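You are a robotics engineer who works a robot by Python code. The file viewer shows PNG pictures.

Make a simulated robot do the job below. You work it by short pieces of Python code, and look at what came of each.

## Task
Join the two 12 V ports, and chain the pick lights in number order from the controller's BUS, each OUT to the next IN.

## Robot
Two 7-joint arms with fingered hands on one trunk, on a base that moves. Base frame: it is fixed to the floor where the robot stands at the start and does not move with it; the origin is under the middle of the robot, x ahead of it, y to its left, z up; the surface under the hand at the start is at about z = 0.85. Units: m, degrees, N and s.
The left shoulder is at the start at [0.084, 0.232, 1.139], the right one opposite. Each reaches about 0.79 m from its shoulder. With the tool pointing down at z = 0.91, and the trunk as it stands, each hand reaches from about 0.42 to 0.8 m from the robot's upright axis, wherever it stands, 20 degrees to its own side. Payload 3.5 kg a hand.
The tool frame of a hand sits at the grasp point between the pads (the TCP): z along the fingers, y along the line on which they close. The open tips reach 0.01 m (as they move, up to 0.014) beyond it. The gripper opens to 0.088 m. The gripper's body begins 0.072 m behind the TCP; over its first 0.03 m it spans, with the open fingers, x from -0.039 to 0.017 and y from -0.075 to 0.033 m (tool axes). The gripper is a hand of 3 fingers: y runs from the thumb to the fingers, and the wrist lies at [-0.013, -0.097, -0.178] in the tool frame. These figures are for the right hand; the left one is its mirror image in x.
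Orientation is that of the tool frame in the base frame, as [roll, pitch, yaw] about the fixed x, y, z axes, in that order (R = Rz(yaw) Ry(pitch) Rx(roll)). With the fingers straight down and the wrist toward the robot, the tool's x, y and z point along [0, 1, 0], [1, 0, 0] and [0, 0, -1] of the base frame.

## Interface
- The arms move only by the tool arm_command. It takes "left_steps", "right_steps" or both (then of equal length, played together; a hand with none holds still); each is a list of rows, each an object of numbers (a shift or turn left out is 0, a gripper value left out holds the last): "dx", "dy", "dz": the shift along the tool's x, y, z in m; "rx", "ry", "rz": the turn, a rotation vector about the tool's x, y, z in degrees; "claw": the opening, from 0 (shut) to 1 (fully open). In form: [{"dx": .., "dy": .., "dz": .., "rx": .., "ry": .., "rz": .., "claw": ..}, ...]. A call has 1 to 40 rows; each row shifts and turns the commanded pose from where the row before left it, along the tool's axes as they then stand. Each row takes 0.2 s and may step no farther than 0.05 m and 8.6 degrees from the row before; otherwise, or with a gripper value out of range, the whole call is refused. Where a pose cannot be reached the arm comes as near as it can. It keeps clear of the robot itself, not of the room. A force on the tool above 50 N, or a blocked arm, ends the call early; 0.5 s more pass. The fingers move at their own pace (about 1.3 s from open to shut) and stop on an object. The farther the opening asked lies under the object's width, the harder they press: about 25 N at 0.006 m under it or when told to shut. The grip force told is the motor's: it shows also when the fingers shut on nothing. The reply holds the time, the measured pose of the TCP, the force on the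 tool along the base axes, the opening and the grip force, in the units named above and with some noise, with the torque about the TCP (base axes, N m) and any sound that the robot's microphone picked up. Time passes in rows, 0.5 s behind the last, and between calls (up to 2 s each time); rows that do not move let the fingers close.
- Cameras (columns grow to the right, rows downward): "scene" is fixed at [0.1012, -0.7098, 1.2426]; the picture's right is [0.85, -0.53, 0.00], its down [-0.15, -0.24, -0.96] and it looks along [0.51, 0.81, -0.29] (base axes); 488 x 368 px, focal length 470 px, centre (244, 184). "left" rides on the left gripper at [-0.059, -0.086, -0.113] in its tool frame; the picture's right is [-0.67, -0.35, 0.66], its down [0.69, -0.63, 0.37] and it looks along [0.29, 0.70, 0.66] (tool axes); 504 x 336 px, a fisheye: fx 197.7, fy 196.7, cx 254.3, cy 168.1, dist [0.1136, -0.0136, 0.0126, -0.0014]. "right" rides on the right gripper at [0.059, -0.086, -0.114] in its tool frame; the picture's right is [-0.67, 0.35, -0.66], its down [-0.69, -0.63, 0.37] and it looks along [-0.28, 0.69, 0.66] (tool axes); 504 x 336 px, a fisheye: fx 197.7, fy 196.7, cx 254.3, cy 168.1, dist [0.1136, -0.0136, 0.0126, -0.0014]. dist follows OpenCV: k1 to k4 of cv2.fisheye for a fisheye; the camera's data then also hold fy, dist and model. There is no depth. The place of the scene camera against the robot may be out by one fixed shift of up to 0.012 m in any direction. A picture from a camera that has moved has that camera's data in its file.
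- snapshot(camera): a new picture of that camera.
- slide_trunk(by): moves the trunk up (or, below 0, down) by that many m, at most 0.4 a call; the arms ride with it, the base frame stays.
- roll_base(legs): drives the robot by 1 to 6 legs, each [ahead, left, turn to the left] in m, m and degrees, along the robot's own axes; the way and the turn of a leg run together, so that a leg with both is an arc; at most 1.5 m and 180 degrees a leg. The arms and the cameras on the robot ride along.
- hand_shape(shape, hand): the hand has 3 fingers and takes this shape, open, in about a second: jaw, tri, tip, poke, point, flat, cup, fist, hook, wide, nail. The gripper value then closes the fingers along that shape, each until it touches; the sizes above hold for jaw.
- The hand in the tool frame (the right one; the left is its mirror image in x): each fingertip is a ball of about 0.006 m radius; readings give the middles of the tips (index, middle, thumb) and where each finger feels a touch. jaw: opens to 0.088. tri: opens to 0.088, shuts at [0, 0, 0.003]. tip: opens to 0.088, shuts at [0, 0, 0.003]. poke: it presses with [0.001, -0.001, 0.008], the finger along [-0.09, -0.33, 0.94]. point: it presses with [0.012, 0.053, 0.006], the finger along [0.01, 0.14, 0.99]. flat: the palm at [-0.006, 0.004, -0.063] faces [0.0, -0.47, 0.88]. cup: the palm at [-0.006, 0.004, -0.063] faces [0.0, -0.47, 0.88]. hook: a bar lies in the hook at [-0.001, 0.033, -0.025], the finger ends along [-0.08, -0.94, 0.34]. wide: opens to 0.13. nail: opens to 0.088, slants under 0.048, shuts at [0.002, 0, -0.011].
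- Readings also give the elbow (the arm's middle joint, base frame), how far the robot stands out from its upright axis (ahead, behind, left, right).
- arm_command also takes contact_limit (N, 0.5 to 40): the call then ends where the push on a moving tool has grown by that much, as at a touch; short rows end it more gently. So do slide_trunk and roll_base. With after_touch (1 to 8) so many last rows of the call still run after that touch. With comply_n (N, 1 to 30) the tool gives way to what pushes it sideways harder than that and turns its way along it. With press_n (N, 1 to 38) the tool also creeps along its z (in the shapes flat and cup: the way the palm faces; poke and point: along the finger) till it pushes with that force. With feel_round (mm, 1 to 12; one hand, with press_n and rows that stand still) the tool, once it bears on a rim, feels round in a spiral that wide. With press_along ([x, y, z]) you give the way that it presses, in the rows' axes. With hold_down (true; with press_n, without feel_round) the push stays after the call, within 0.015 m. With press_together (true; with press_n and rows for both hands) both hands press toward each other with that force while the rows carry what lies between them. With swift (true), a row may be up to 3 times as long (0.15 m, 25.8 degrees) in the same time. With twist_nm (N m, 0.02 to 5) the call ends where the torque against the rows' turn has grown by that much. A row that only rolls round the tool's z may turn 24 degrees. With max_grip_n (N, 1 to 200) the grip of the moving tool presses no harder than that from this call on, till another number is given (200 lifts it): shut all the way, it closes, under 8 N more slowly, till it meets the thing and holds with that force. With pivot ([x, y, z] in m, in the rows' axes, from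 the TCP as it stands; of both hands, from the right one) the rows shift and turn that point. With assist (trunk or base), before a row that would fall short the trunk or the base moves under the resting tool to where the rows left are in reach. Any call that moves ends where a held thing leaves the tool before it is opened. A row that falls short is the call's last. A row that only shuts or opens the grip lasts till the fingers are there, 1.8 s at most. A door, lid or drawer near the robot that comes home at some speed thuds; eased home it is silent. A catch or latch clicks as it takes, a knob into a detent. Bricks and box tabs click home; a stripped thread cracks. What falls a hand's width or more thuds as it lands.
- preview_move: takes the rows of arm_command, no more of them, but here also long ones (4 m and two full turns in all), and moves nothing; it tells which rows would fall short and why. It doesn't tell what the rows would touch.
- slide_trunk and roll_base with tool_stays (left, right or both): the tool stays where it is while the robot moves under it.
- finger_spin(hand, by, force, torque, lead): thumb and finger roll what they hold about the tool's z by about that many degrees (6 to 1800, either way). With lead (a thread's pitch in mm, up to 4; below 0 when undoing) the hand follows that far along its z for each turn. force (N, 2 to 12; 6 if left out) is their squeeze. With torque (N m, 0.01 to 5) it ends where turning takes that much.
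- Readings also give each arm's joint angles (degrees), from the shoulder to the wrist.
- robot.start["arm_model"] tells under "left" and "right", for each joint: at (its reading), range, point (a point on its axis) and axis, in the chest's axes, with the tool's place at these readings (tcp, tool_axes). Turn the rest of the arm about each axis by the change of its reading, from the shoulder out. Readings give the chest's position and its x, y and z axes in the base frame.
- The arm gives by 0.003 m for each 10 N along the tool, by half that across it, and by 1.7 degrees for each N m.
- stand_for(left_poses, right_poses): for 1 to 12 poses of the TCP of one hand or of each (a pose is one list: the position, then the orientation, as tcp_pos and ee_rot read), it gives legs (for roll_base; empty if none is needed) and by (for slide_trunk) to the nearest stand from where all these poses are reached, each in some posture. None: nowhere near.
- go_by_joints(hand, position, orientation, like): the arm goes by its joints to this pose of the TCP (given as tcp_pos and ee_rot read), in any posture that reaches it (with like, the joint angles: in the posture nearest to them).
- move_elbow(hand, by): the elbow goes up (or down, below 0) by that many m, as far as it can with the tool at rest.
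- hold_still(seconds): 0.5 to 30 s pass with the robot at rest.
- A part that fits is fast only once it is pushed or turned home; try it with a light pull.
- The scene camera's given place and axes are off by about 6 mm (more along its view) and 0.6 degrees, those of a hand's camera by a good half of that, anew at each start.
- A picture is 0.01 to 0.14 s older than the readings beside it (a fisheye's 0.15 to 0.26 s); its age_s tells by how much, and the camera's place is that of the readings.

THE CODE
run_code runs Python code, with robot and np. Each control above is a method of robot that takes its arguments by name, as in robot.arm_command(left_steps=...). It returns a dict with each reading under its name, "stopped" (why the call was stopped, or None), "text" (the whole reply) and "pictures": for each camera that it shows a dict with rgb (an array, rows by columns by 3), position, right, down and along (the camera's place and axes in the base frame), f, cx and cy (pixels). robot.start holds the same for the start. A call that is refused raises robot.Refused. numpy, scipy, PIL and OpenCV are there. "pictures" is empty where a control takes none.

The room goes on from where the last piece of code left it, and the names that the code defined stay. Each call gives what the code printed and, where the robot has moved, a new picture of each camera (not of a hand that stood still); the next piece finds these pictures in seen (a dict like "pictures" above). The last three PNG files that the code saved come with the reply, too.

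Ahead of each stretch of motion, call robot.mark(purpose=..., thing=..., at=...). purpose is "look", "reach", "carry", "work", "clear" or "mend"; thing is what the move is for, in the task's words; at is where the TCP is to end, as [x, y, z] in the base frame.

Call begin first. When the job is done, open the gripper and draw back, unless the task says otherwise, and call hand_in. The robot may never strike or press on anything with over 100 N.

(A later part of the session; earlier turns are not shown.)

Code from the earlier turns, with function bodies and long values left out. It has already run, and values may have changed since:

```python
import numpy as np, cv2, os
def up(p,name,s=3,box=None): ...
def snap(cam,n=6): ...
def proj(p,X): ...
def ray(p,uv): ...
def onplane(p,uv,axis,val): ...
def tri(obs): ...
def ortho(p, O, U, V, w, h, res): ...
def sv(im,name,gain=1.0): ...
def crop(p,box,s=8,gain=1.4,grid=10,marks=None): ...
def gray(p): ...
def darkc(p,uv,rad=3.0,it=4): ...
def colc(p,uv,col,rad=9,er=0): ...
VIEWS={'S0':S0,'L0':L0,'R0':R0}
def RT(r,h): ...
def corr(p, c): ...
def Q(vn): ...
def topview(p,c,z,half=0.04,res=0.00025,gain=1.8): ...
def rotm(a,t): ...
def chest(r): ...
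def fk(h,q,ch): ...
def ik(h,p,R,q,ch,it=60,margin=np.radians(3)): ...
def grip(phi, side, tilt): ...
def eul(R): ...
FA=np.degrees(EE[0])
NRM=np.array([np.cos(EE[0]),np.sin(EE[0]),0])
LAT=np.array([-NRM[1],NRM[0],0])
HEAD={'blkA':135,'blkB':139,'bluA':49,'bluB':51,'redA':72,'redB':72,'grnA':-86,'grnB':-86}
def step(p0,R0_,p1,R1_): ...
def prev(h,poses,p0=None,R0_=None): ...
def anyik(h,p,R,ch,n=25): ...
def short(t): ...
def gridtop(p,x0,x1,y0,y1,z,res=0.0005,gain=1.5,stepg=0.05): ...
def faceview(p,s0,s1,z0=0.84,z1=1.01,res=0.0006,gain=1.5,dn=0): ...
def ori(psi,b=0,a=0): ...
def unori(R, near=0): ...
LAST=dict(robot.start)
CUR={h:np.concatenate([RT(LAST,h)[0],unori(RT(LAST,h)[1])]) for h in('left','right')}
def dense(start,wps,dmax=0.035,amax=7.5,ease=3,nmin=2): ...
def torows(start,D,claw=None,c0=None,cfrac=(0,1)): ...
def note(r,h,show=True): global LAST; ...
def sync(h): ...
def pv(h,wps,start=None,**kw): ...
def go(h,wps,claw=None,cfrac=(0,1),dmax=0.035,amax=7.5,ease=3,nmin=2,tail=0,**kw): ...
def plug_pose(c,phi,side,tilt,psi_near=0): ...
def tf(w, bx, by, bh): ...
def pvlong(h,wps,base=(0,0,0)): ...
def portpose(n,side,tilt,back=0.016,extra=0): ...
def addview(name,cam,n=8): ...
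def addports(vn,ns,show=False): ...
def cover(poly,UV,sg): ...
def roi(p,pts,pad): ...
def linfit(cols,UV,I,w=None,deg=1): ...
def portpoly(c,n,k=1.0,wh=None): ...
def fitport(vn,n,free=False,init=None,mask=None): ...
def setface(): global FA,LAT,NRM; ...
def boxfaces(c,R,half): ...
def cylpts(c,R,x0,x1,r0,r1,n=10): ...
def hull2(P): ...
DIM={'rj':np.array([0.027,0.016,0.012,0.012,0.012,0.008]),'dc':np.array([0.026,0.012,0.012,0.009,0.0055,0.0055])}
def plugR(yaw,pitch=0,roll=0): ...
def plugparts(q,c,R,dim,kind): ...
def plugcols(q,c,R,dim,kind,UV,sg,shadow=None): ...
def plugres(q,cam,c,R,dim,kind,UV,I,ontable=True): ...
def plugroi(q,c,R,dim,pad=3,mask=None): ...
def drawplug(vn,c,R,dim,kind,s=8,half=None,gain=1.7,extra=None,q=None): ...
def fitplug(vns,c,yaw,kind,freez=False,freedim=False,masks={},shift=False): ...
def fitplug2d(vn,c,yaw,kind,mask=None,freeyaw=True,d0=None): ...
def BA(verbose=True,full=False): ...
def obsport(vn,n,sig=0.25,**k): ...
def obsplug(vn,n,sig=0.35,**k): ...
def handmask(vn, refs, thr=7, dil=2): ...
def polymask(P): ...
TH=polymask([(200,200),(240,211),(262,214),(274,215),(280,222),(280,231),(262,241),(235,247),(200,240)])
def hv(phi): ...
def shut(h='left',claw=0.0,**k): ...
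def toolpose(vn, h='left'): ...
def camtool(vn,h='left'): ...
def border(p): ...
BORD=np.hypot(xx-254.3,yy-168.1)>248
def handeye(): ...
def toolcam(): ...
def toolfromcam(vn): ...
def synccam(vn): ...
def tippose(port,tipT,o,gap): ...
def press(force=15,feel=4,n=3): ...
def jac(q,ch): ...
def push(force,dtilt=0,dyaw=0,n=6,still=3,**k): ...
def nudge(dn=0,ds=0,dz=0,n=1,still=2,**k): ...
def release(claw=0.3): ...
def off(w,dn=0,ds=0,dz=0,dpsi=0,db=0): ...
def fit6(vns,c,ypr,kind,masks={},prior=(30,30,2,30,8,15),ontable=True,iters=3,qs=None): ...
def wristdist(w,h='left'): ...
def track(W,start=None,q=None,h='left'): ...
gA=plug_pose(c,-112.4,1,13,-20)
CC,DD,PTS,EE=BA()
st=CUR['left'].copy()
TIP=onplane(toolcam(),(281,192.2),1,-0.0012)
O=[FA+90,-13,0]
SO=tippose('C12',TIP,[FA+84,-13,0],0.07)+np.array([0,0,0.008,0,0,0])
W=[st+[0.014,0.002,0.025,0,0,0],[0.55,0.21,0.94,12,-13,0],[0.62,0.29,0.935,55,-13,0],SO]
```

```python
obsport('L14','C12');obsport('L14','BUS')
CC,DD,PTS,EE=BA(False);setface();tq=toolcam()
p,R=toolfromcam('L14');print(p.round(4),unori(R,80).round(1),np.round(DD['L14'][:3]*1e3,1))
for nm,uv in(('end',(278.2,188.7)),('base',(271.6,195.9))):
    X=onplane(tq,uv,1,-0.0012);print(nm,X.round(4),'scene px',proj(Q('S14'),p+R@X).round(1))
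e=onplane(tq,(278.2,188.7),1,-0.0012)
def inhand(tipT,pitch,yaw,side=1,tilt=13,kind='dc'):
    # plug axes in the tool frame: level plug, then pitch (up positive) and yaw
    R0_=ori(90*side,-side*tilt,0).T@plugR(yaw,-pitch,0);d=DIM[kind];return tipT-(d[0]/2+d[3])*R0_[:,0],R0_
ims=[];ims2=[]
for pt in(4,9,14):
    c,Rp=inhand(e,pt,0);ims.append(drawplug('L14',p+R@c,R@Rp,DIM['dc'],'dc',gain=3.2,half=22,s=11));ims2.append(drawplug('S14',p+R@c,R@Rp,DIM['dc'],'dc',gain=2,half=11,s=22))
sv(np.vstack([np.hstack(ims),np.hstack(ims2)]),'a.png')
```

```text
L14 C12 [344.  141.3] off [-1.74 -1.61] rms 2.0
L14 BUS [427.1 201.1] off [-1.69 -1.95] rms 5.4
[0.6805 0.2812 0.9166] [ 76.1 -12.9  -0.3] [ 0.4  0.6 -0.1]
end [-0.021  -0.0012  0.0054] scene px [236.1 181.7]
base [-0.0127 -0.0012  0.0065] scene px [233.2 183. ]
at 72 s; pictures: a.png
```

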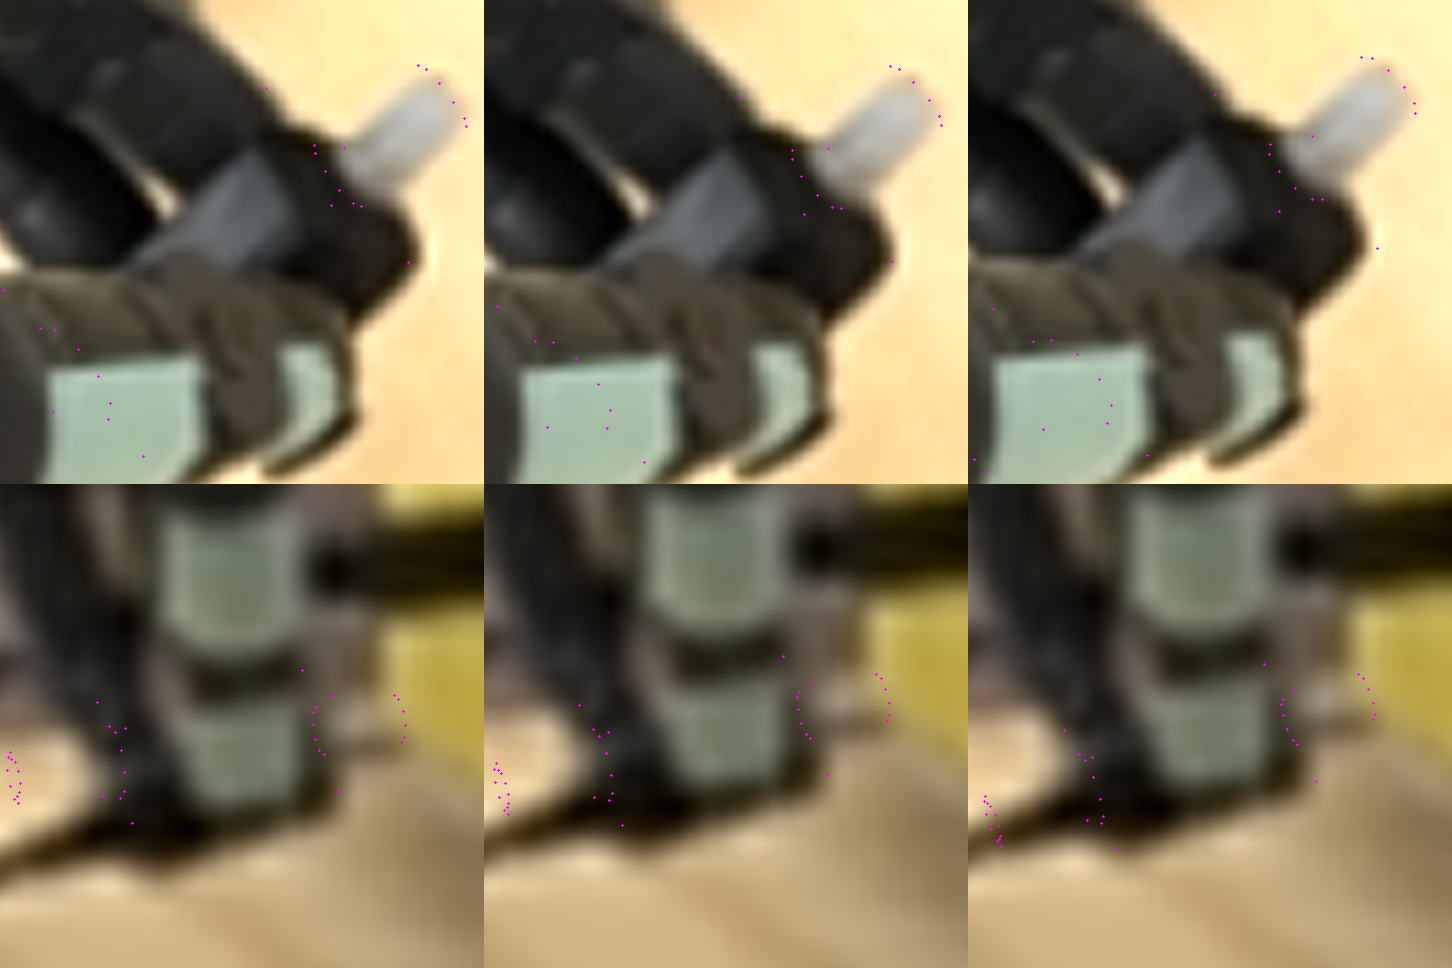

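```python
TIP=np.array([-0.0207,-0.001,0.0058]);synccam('L14');print(CUR['left'].round(4),LAST['left_tcp_pos'])
w2=tippose('C12',TIP,O,0.008);w1=tippose('C12',TIP,[FA+88,-13,0],0.035)+np.array([0,0,0.002,0,0,0]);print(w2.round(4))
go('left',[w1,w2],dmax=0.016)
addview('L15','left');addview('S15','scene',16)
p,R=toolfromcam('L15');d=p+R@TIP-PTS['C12'];print('tip-port n,s,z mm',np.round(np.array([d@NRM,d@LAT,d[2]])*1e3,1),unori(R,80).round(1),LAST['left_fingertips'])
sv(np.hstack([crop(VIEWS['S15'],(232,165,272,205),s=16,gain=1.6,grid=5,marks=[proj(Q('S15'),p+R@TIP),proj(Q('S15'),PTS['C12'])]),crop(VIEWS['L15'],(252,172,298,218),s=14,gain=2.4,grid=5,marks=[proj(Q('L15'),p+R@TIP),proj(Q('L15'),PTS['C12'])])[:640]]),'a.png')
```

```text
[  0.6805   0.2812   0.9166  76.0922 -12.9069  -0.2539] [0.6813, 0.2815, 0.9163]
[  0.7412   0.2727   0.9028  82.4436 -13.       0.    ]
left t 74.1 stopped None 
 pos [0.7406 0.2731 0.9046] ori [ 82.7 -13.    0.2] F [0.7, 0.7, 0.4] T [-0.03, -0.02, 0.02] open 0.0059 grip 24.7 
 q [99.1, 86.3, -114.1, 80.0, 99.8, -90.0, 163.0] elbow [0.445, 0.31, 1.1972] chest [0.0235, -0.0131, 1.1191]
left_touch: [[-0.0043, 0.0059, 0.0028], [0.01, 0.0057, 0.0025], [0.0, -0.0084, 0.0018]] |left joints allow a turn about the tool's z of: [90.0, -40.0]
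tip-port n,s,z mm [-7.2 -0.6  0.1] [ 82.7 -13.    0. ] [[-0.0047, 0.0087, 0.0031], [0.0088, 0.0095, 0.0028], [0.0001, -0.0115, 0.0026]]
at 74 s; pictures: scene, left, a.png
```

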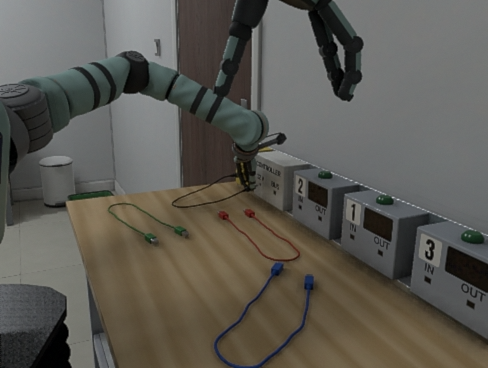

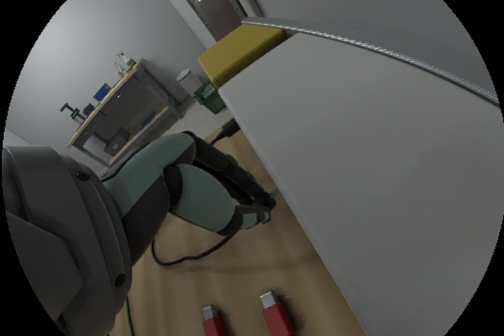

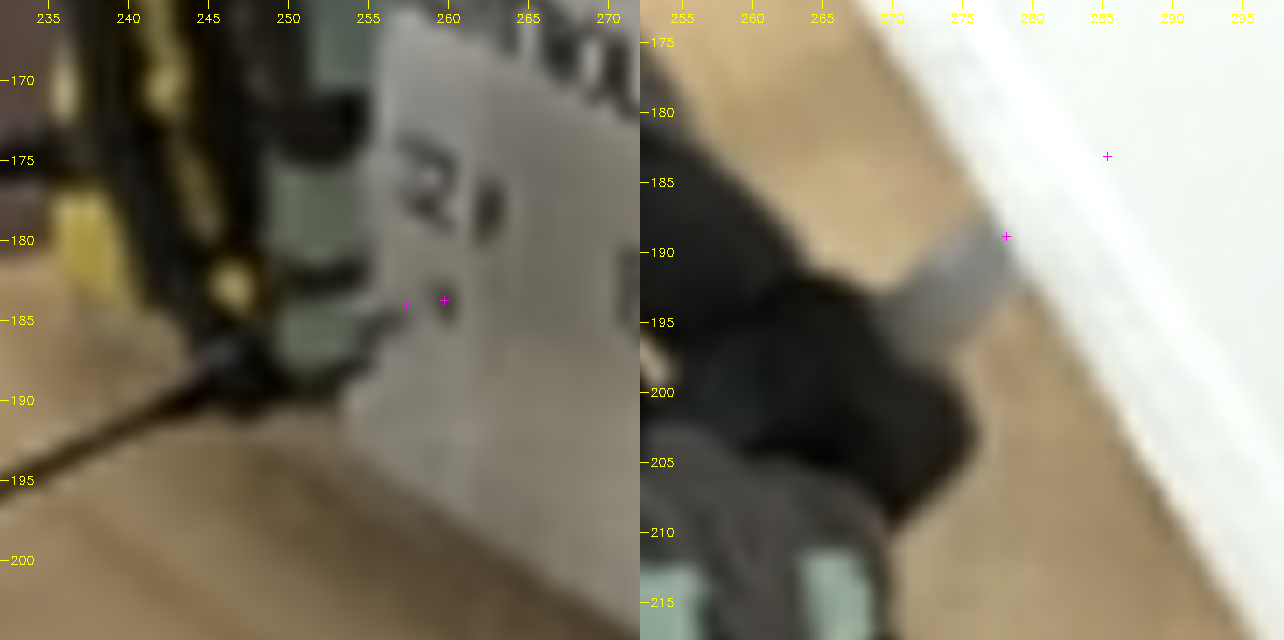

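```python
robot.mark(purpose="work",thing="press the black plug into the CONTROLLER's 12 V port",at=list(map(float,tippose('C12',TIP,O,-0.0095)[:3]+[0,0,0.005])))
sync('left');st=CUR['left'].copy();p15=st[:3].copy()
r=go('left',[off(st,0.005,0,0.0008),off(st,0.0085,0,0.0008),off(st,0.011,0,0.002)],dmax=0.002,ease=1,contact_limit=3.0)
sync('left');d=CUR['left'][:3]-p15;print('moved',np.round(np.array([d@NRM,d@LAT,d[2]])*1e3,1),'TCP to face',round(EE[1]-CUR['left'][:3]@NRM,4))
addview('S16','scene',16)
sv(np.hstack([crop(VIEWS[v],(232,165,272,205),s=16,gain=1.8,grid=5,marks=[proj(Q(v),PTS['C12'])]) for v in('S15','S16')]),'a.png')
```

```text
left t 76.1 stopped stopped in row 6 (left hand): the force on the tool changed by as much as was asked; the commanded pose now lies on the row's line, as far along as the tool got 
 pos [0.7507 0.2739 0.9039] ori [ 82.7 -13.    0.2] F [-0.1, 0.5, -1.0] T [-0.01, 0.01, 0.02] open 0.0067 grip 25.1 
 q [98.6, 84.8, -113.5, 76.8, 100.5, -89.6, 161.0] elbow [0.4471, 0.3039, 1.1922] chest [0.0235, -0.013, 1.1191]
left_touch: [[-0.0038, 0.006, 0.0029], [0.0089, 0.0064, 0.0035], [0.0006, -0.0081, 0.0019]] |left joints allow a turn about the tool's z of: [90.0, -40.0] |stopped in row 6 (left hand): the force on the tool changed by as much as was asked; the commanded pose now lies on the row's line, as far along as the tool got
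moved [ 9.9  2.1 -0.7] TCP to face 0.0202
at 76 s; pictures: scene, left, a.png
```

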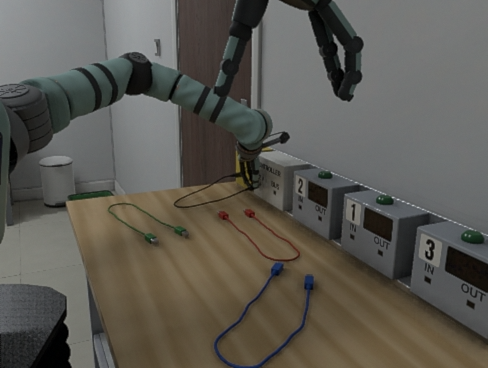

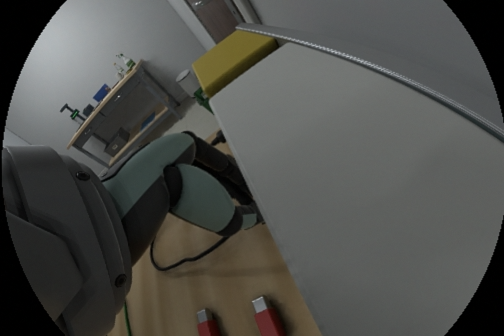

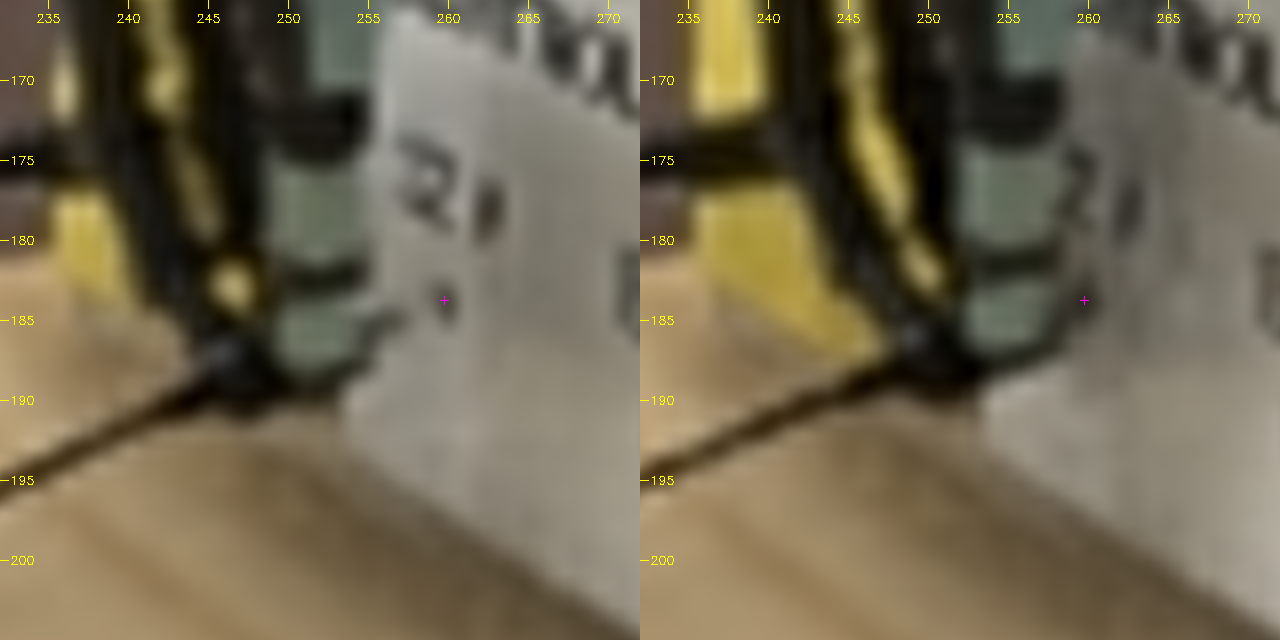

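```python
f,r=nudge(0.003,0,0.004,n=4,still=3)
addview('S17','scene',16);addview('L17','left',4)
sv(np.hstack([crop(VIEWS[v],(232,165,272,205),s=16,gain=1.8,grid=5,marks=[proj(Q(v),PTS['C12'])]) for v in('S16','S17')]),'a.png')
p,R=toolfromcam('L17');print(p.round(4),round(EE[1]-p@NRM,4),round(p@LAT-PTS['C12']@LAT,4),LAST['left_fingertips'],LAST['left_ft_torque'])
```

```text
t 77.5 stop None F n,s,z [-4.3  0.1 -3.8] now -5.3 TCP to face 0.0199 s 0.3692 z 0.9076 []
[0.7521 0.2712 0.9096] 0.0184 0.001 [[-0.0047, 0.0087, 0.0031], [0.009, 0.0087, 0.0036], [0.0012, -0.0115, 0.0017]] [0.02, 0.07, 0.02]
at 78 s; pictures: scene, a.png
```

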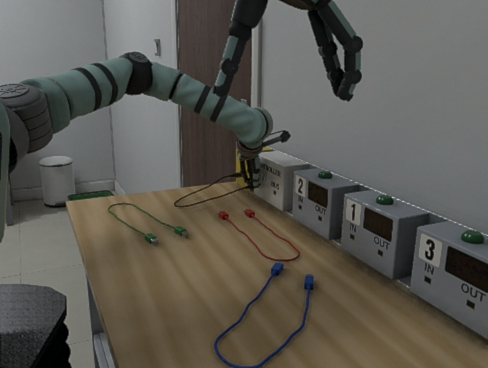

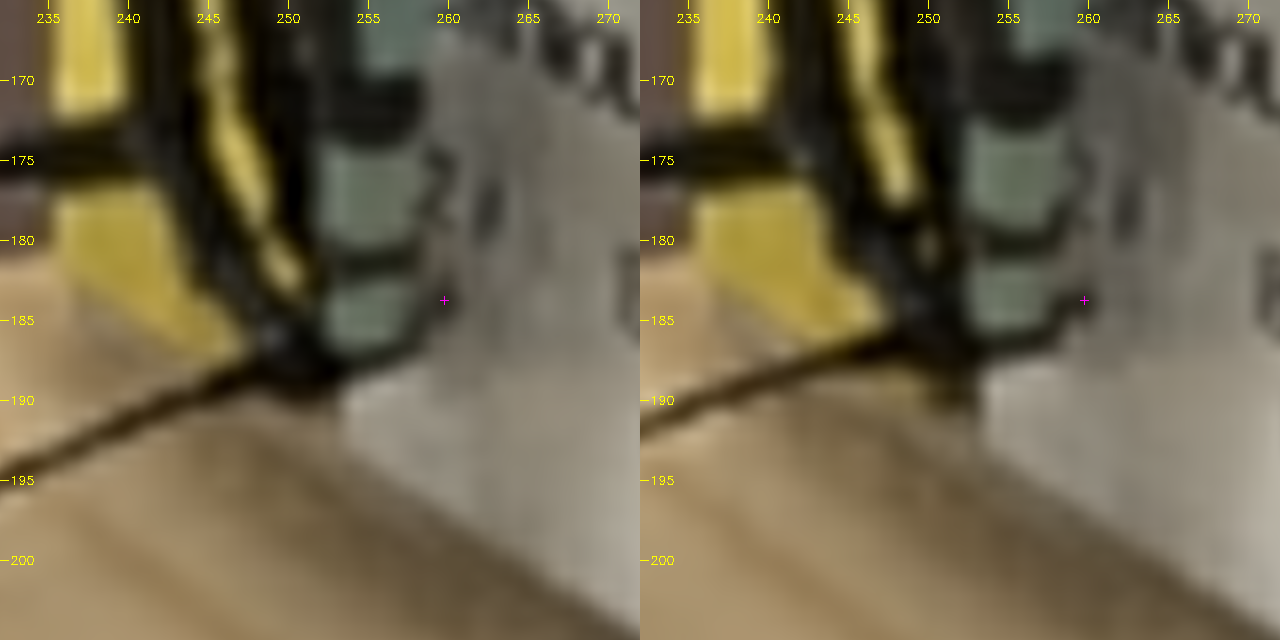

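```python
r=push(15,0,0,n=4,still=4)
addview('S18','scene',16)
sv(np.hstack([crop(VIEWS[v],(232,165,272,205),s=16,gain=1.8,grid=5,marks=[proj(Q(v),PTS['C12'])]) for v in('S17','S18')]),'a.png')
```

```text
left t 79.4 stopped None 
 pos [0.7559 0.2725 0.9088] ori [ 82.6 -12.7  -0.2] F [-11.3, 4.2, -2.9] T [0.05, 0.16, 0.0] open 0.006 grip 24.9 
 q [98.3, 83.5, -113.0, 74.1, 101.5, -90.0, 159.3] elbow [0.4531, 0.2962, 1.1919] chest [0.0215, -0.0114, 1.1194]
left_mean force: [-8.51, 3.0, -3.39] |left_touch: [[-0.0045, 0.0057, 0.0039], [0.0111, 0.0065, 0.0027], [0.0013, -0.0078, 0.0022]] |left joints allow a turn about the tool's z of: [90.0, -40.0]
moved n,s,z mm [ 5.  -0.3  1.2] [[-0.005, 0.0084, 0.003], [0.0105, 0.0094, 0.0025], [0.0023, -0.0125, 0.0016]] TCP to face 0.0149
at 79 s; pictures: scene, left, a.png
```

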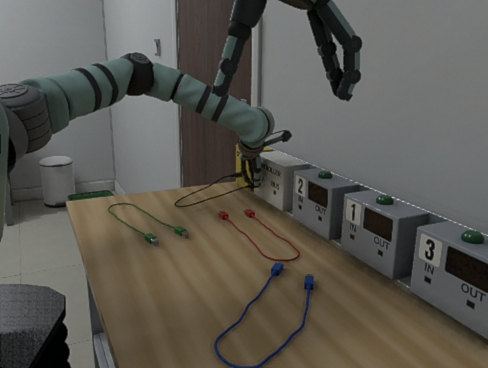

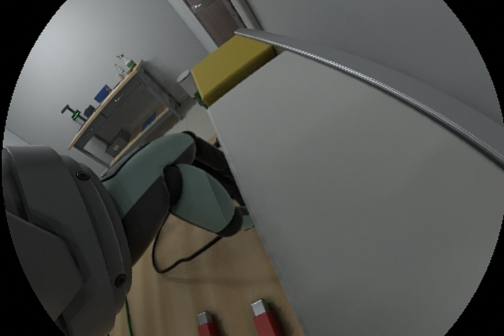

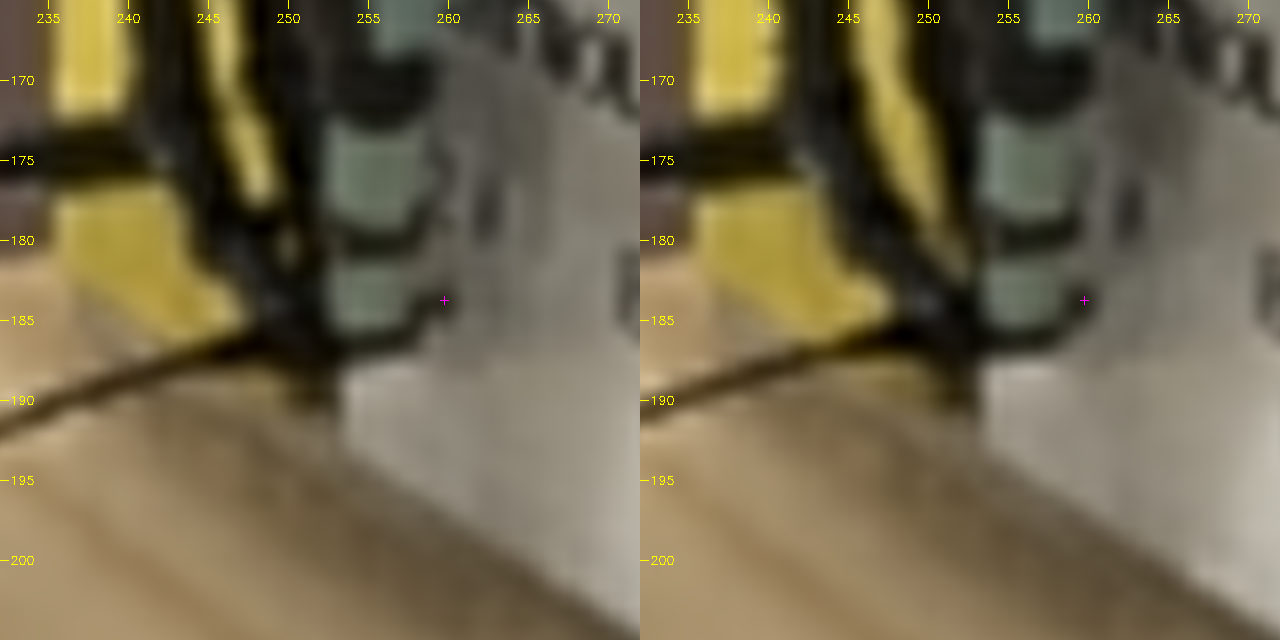

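```python
def push(force,dtilt=0,dyaw=0,n=6,still=3,ds=0,dz=0,**k):
    st=CUR['left'].copy();en=off(st,0,ds,dz,dyaw,dtilt)
    D=[st+(en-st)*(i+1)/n for i in range(n)];rows=torows(st,D)+[{'dx':0.0}]*still
    a=ori(*st[3:]).T@NRM;p0=np.array(LAST['left_tcp_pos'])
    r=robot.arm_command(left_steps=rows,press_n=force,press_along=[float(x) for x in a],**k)
    note(r,'left',False);d=np.array(LAST['left_tcp_pos'])-p0;F=np.array(r['left_wrist_force']);T=np.array(r['left_ft_torque']);sync('left')
    print('t',r['time_s'],'stop',r['stopped'],'F n,s,z',np.round([F@NRM,F@LAT,F[2]],1),'T n,s,z',np.round([T@NRM,T@LAT,T[2]],2),'moved n,s,z mm',np.round(np.array([d@NRM,d@LAT,d[2]])*1e3,1),'TCP to face',round(EE[1]-np.array(LAST['left_tcp_pos'])@NRM,4),CUR['left'][3:].round(1),LAST['left_fingertips'],[l for l in r['text'].split('\n') if 'heard' in l or 'since' in l or 'reach' in l]);return r
r=push(18,0,0,n=3,still=5,ds=0.001,dz=-0.0008)
addview('S19','scene',16)
sv(np.hstack([crop(VIEWS[v],(232,165,272,205),s=16,gain=1.8,grid=5,marks=[proj(Q(v),PTS['C12'])]) for v in('S18','S19')]),'a.png')
```

```text
t 81.5 stop None F n,s,z [-16.7   0.   -2.6] T n,s,z [-0.    0.18  0.06] moved n,s,z mm [4.4 0.4 0.3] TCP to face 0.0105 [ 82.7 -12.6  -0.1] [[-0.0058, 0.0081, 0.0037], [0.0091, 0.0085, 0.0026], [0.0015, -0.0119, 0.002]] ['heard: snap']
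at 82 s; pictures: scene, left, a.png
```

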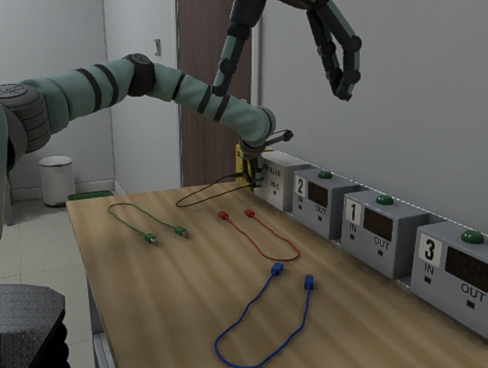

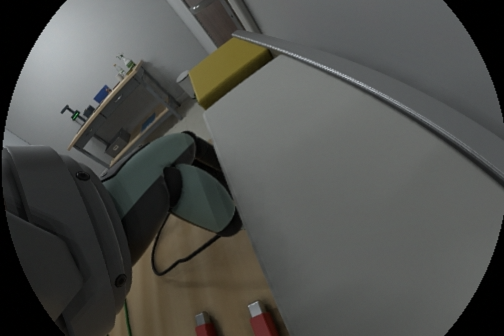

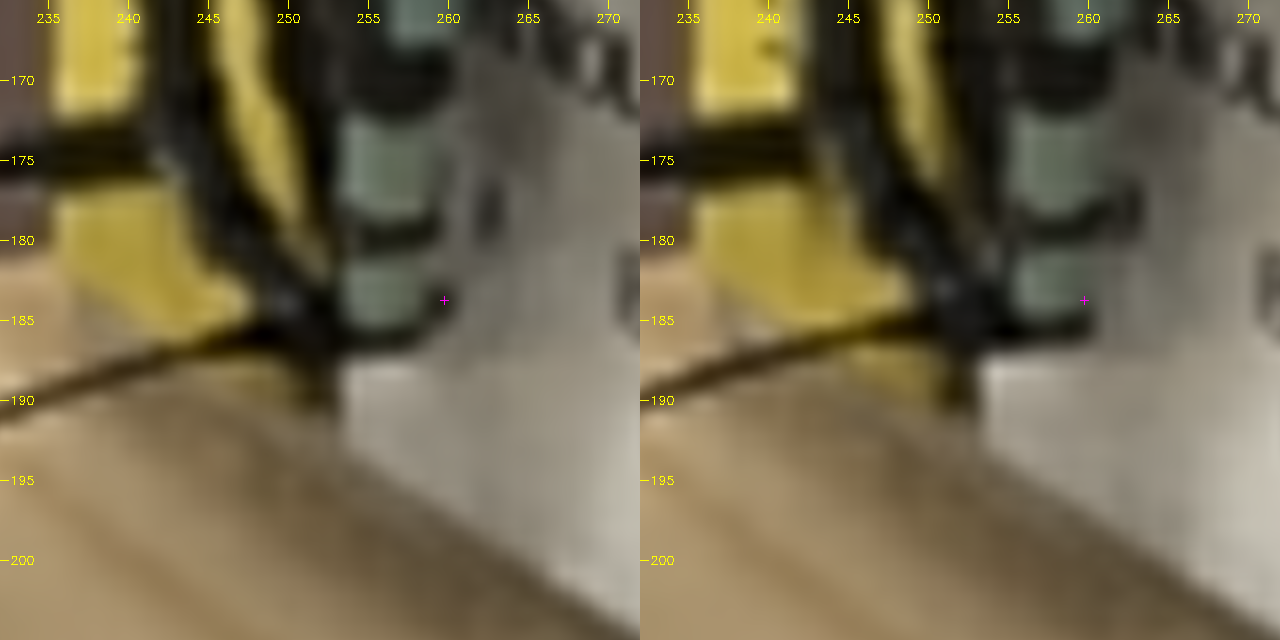

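```python
def pullcheck(thing,target=2.0,k=0.00041):
    f=np.array(LAST['left_wrist_force'])@NRM
    robot.mark(purpose="work",thing="light pull on "+thing,at=list(map(float,CUR['left'][:3]-(target-f)*k*NRM)))
    f,r=nudge(-(target-f)*k,n=4,still=3);i=0
    while f<1.2 and i<2:
        f,r=nudge(-min(0.002,max(0.0007,(target+0.3-f)*k)),n=1,still=3);i+=1
    return f
fp=pullcheck("the black plug in CONTROLLER")
PL={}
for n,uv in(('redA',(354,277)),('redB',(286,309))):
    c0=onplane(Q('L14'),uv,2,0.8563);c,y=fit6(['L14','S14'],c0,[80,0,0],'rj',prior=(30,30,0.3,30,1,1));PL[n]=(c,y);print(n,c.round(4),y.round(1),'depth',round(EE[1]-c@NRM,4),'s',round(c@LAT,4))
sv(np.hstack([drawplug('L14',PL[n][0],plugR(*PL[n][1]),DIM['rj'],'rj',gain=2.2,half=40) for n in PL]),'a.png')
```

```text
t 83.8 stop None F n,s,z [-0.4 -0.5 -0.5] now 1.4 TCP to face 0.0147 s 0.3682 z 0.9075 []
t 84.8 stop None F n,s,z [ 4.  -0.9 -1.6] now 5.5 TCP to face 0.0138 s 0.3675 z 0.9084 []
redA [0.6919 0.1977 0.8563] [82.9 -1.5 -1.5] depth 0.0686 s 0.2864
redB [0.6294 0.2182 0.8562] [82.6 -1.  -3.6] depth 0.1332 s 0.2986
at 85 s; pictures: scene, right, left, a.png
```

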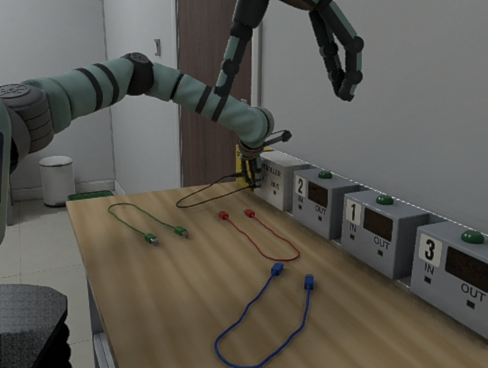

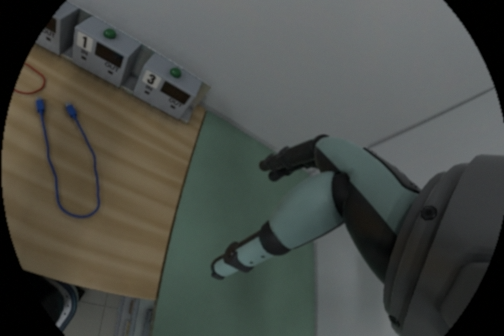

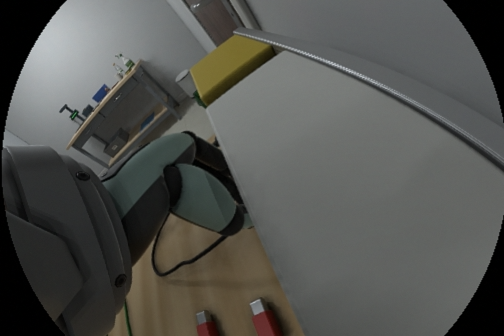

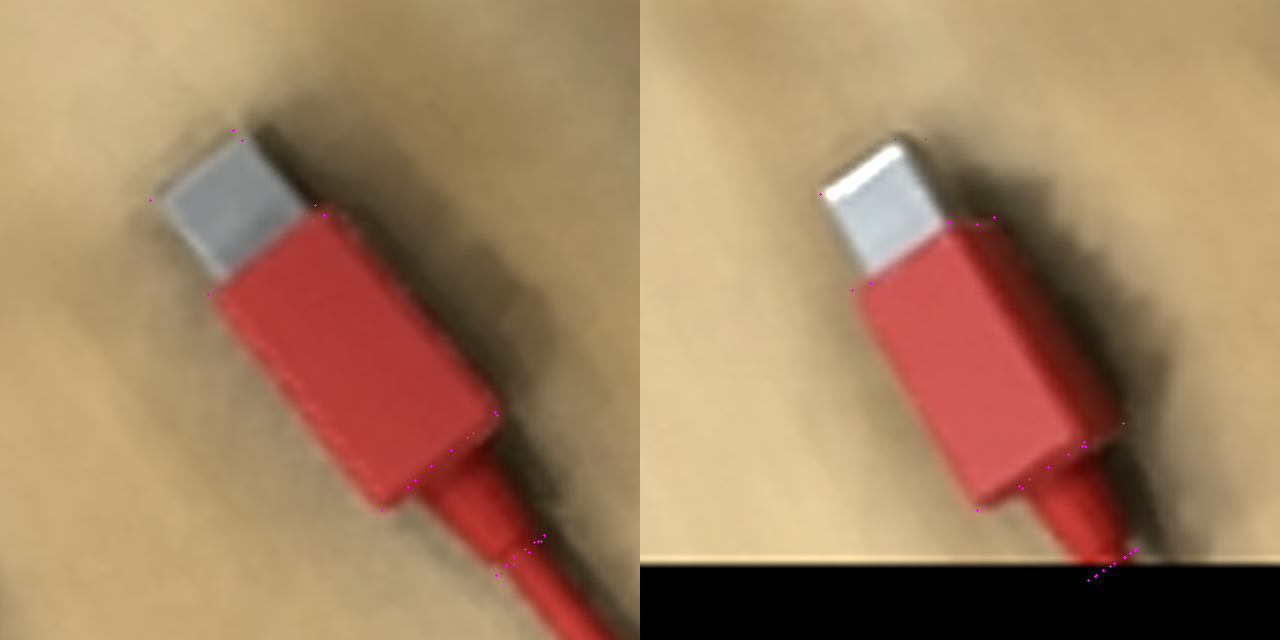

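```python
TILT=18
def grasp_rj(c,phi,psi_near=0,back=0.0055,z=0.8614,side=-1,tilt=None):
    g=np.array(c,float)-back*hv(phi);g[2]=z;return plug_pose(g,phi,side,TILT if tilt is None else tilt,psi_near)
gR=grasp_rj(PL['redA'][0],PL['redA'][1][0]);print(gR.round(4))
sync('left');st=CUR['left'].copy()
W=[off(st,-0.012,0,0.025),off(st,-0.055,-0.045,0.05,-35,8),gR+[-0.003,-0.002,0.05,8,-2,0],gR+[0,0,0.028,0,0,0]]
r=pv('left',W+[gR]);print(track(W+[gR])[-1])
if r['text'].startswith('every'):
    robot.mark(purpose="clear",thing="black plug in CONTROLLER",at=list(map(float,W[0][:3])))
    release(0.3)
    robot.mark(purpose="reach",thing="red cable, first plug",at=list(map(float,gR[:3])))
    go('left',W,claw=0.34,cfrac=(0.3,0.8),dmax=0.025)
    addview('L20','left');addview('S20','scene',12);print(LAST['left_fingertips'])
    sv(np.hstack([drawplug('L20',PL['redA'][0],plugR(*PL['redA'][1]),DIM['rj'],'rj',gain=2.2,half=40),crop(VIEWS['S20'],(205,155,285,235),s=8,gain=1.8)]),'a.png')
```

```text
[ 0.6912  0.1922  0.8614 -7.1248 18.      0.    ]
preview 17 rows: every row is in reach
([94, 93, -112, 104, 65, -61, 89], np.float64(0.0))
open 0.0248 [-0.7, 0.7, 0.0] []
left t 90.5 stopped None 
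 pos [0.6943 0.1927 0.8903] ori [-7.4 17.9 -0. ] F [0.2, -0.2, 0.6] T [-0.01, 0.0, 0.01] open 0.0272 grip 0.0 
 q [97.8, 95.8, -110.3, 105.4, 69.4, -64.2, 84.4] elbow [0.416, 0.3501, 1.2007] chest [0.0234, -0.0133, 1.1176]
left joints allow a turn about the tool's z of: [150.0, -70.0]
[[-0.0054, 0.0208, 0.0043], [0.0089, 0.02, 0.0033], [-0.0003, -0.0204, 0.0035]]
at 90 s; pictures: scene, left, a.png
```

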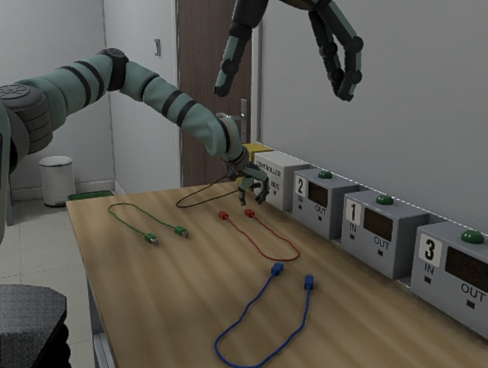

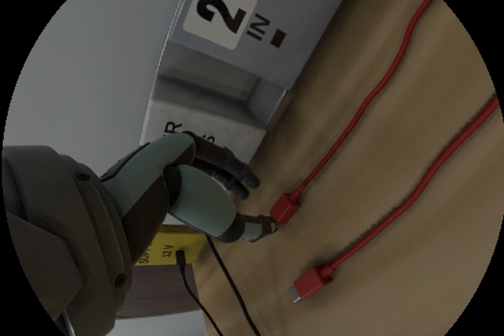

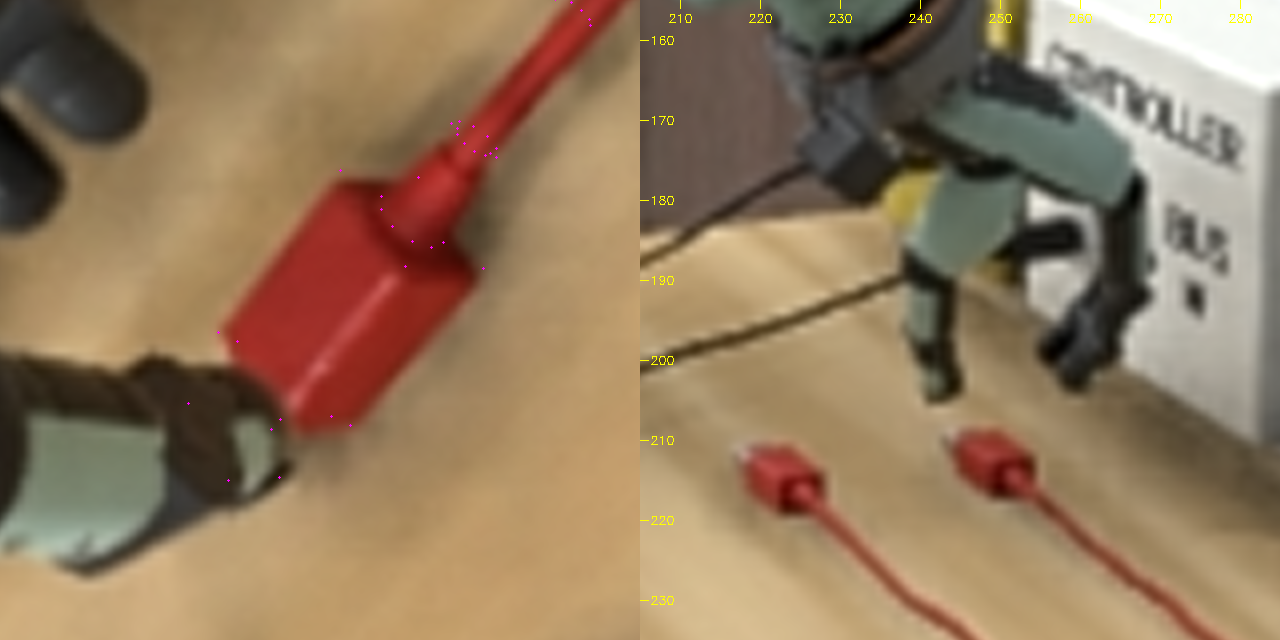

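```python
obsport('L20','2IN')
for n in('redA','redB'):
    PTS[n]=PL[n][0].copy();HEAD[n]=PL[n][1][0]
    obsplug('L14',n,mask=BORD);obsplug('S14',n);obsplug('L20',n,mask=TH)
CC,DD,PTS,EE=BA(False);setface();print(PTS['redA'].round(4),PTS['redB'].round(4),np.round(DD['L20'][:3]*1e3,1))
print(synccam('L20').round(4))
gR=grasp_rj(PTS['redA'],82.7)
def descend(g):
    r=go('left',[g+[0,0,0.012,0,0,0],g],dmax=0.005,ease=1,contact_limit=2.5);return r
r=descend(gR)
if abs(LAST['left_tcp_pos'][2]-gR[2])<0.003:
    shut()
addview('L21','left');addview('S21','scene',12)
sv(np.hstack([drawplug('L21',PTS['redA'],plugR(82.7),DIM['rj'],'rj',gain=2.4,half=40),drawplug('S21',PTS['redA'],plugR(82.7),DIM['rj'],'rj',gain=2,half=20,s=16)]),'a.png')
```

```text
L20 2IN [277.7  38.1] off [0.93 0.47] rms 2.9
L14 redA [355.1 277.5] off [0.01 0.13] yaw 83.0 rms 5.6
S14 redA [249.2 213. ] off [-0.06 -0.01] yaw 82.4 rms 4.5
L20 redA [284.3 208.5] off [0.06 0.77] yaw 81.9 rms 4.8
L14 redB [285.9 310. ] off [-0.35  0.25] yaw 82.7 rms 7.0
S14 redB [223.1 215.1] off [ 0.04 -0.1 ] yaw 80.5 rms 5.0
L20 redB [312.  281.2] off [-0.43  1.25] yaw 81.2 rms 6.1
[0.6918 0.1978 0.8565] [0.6292 0.2185 0.8566] [-0.2 -0.3  0.1]
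[ 0.6923  0.1931  0.8905 -7.2855 17.893  -0.1004]
left t 92.5 stopped stopped in row 6 (left hand): the force on the tool changed by as much as was asked; the commanded pose now lies on the row's line, as far along as the tool got 
 pos [0.6911 0.1916 0.8628] ori [-7.3 18.  -0. ] F [-0.5, 0.4, 0.6] T [-0.01, 0.02, 0.01] open 0.0271 grip 0.1 
 q [94.0, 93.5, -110.6, 104.5, 64.9, -61.8, 88.4] elbow [0.4214, 0.3452, 1.1911] chest [0.0235, -0.0135, 1.1176]
left joints allow a turn about the tool's z of: [30.0, -70.0] |stopped in row 6 (left hand): the force on the tool changed by as much as was asked; the commanded pose now lies on the row's line, as far along as the tool got
left t 94.0 stopped None 
 pos [0.6909 0.1918 0.8629] ori [-7.3 18.  -0. ] F [0.8, 0.2, 1.0] T [-0.01, -0.01, -0.01] open 0.0076 grip 24.8 
 q [94.0, 93.5, -110.6, 104.5, 64.9, -61.8, 88.3] elbow [0.4214, 0.3452, 1.1911] chest [0.0233, -0.0134, 1.1176]
left_mean force: [0.33, -0.03, 0.28] |left_touch: [[-0.0044, 0.0069, 0.0041], [0.0096, 0.0068, 0.0033], [-0.0005, -0.0092, 0.003]] |left joints allow a turn about the tool's z of: [30.0, -70.0]
[[-0.0041, 0.0095, 0.004], [0.0091, 0.011, 0.0028], [-0.0003, -0.0114, 0.0022]]
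at 94 s; pictures: scene, left, a.png
```

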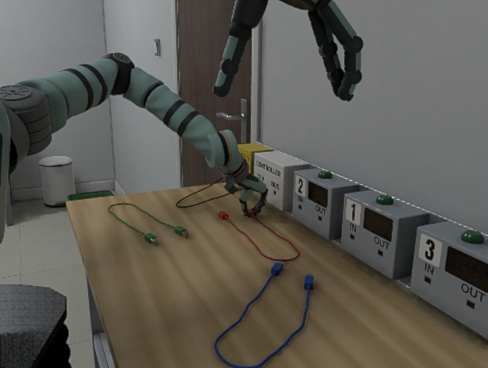

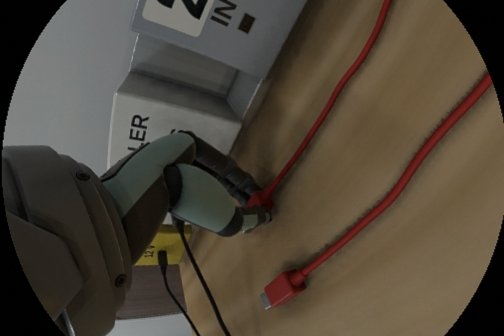

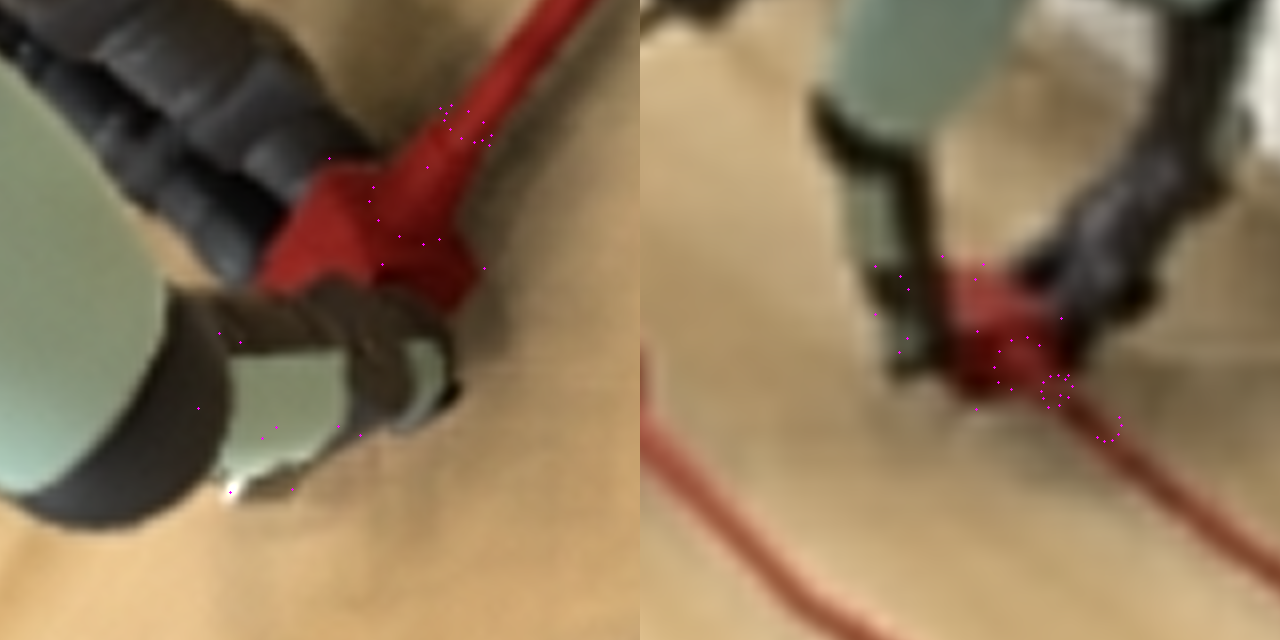

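```python
def ingrip(vn,c,phi):
    p,R=toolfromcam(vn);return R.T@(c-p),R.T@plugR(phi)
def tipof(cT,RTp,kind='rj'): return cT+(DIM[kind][0]/2+DIM[kind][3])*RTp[:,0]
obsport('L21','2IN');obsplug('L21','redB');CC,DD,PTS,EE=BA(False);setface();HE=handeye()
cT,RTp=ingrip('L21',PTS['redA'],82.7);TIP=tipof(cT,RTp);print(cT.round(4),TIP.round(4),RTp.round(3))
O=[FA-90,TILT,0];sync('left');st=CUR['left'].copy()
SO=tippose('1IN',TIP,O,0.045)+np.array([0,0,0.006,0,0,0])
W=[off(st,-0.004,-0.003,0.03,-3),[0.665,0.12,0.945,-55,TILT,0],[0.635,-0.04,0.94,-92,TILT,0],SO]
r=pv('left',W+[tippose('1IN',TIP,O,-0.025)])
if r['text'].startswith('every'):
    robot.mark(purpose="carry",thing="red cable, first plug, to light 1's IN",at=list(map(float,tippose('1IN',TIP,O,0)[:3])))
    go('left',W,dmax=0.025)
    addview('L22','left');addview('S22','scene',16);print(LAST['left_fingertips'])
    p,R=toolfromcam('L22')
    sv(np.hstack([drawplug('L22',p+R@cT,R@RTp,DIM['rj'],'rj',gain=2.4,half=40),drawplug('S22',p+R@cT,R@RTp,DIM['rj'],'rj',gain=2,half=20,s=16)]),'a.png')
    sv(crop(VIEWS['S22'],(160,160,420,340),s=5,gain=1.6),'b.png')
```

```text
L21 2IN [246.2  23. ] off [ 0.25 -0.64] rms 3.4
L21 redB [283.8 287.7] off [ 1.11 -0.85] yaw 81.6 rms 6.1
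hand-eye [-0.0623 -0.0907 -0.1141] [0.0009 0.0011 0.0008] [0.06 0.08 0.07]
[0.0038 0.0005 0.0081] [0.028  0.0005 0.016 ] [[ 0.951 -0.     0.31 ]
 [ 0.    -1.    -0.   ]
 [ 0.31   0.    -0.951]]
preview 19 rows: every row is in reach
left t 98.3 stopped None 
 pos [ 0.643  -0.108   0.9115] ori [-97.3  18.    0.3] F [-0.2, 0.1, -0.5] T [0.01, 0.01, 0.01] open 0.0077 grip 25.1 
 q [98.4, 70.6, -98.1, 91.6, 120.0, -34.8, -32.8] elbow [0.4802, 0.2323, 1.1803] chest [0.0241, -0.0138, 1.1165]
left_touch: [[-0.0053, 0.0068, 0.0044], [0.0103, 0.0084, 0.0032], [0.0003, -0.0091, 0.0014]] |left joints allow a turn about the tool's z of: [220.0, -10.0]
[[-0.0051, 0.0106, 0.0042], [0.0102, 0.0106, 0.0034], [-0.0003, -0.0114, 0.0022]]
at 100 s; pictures: scene, left, a.png, b.png
```

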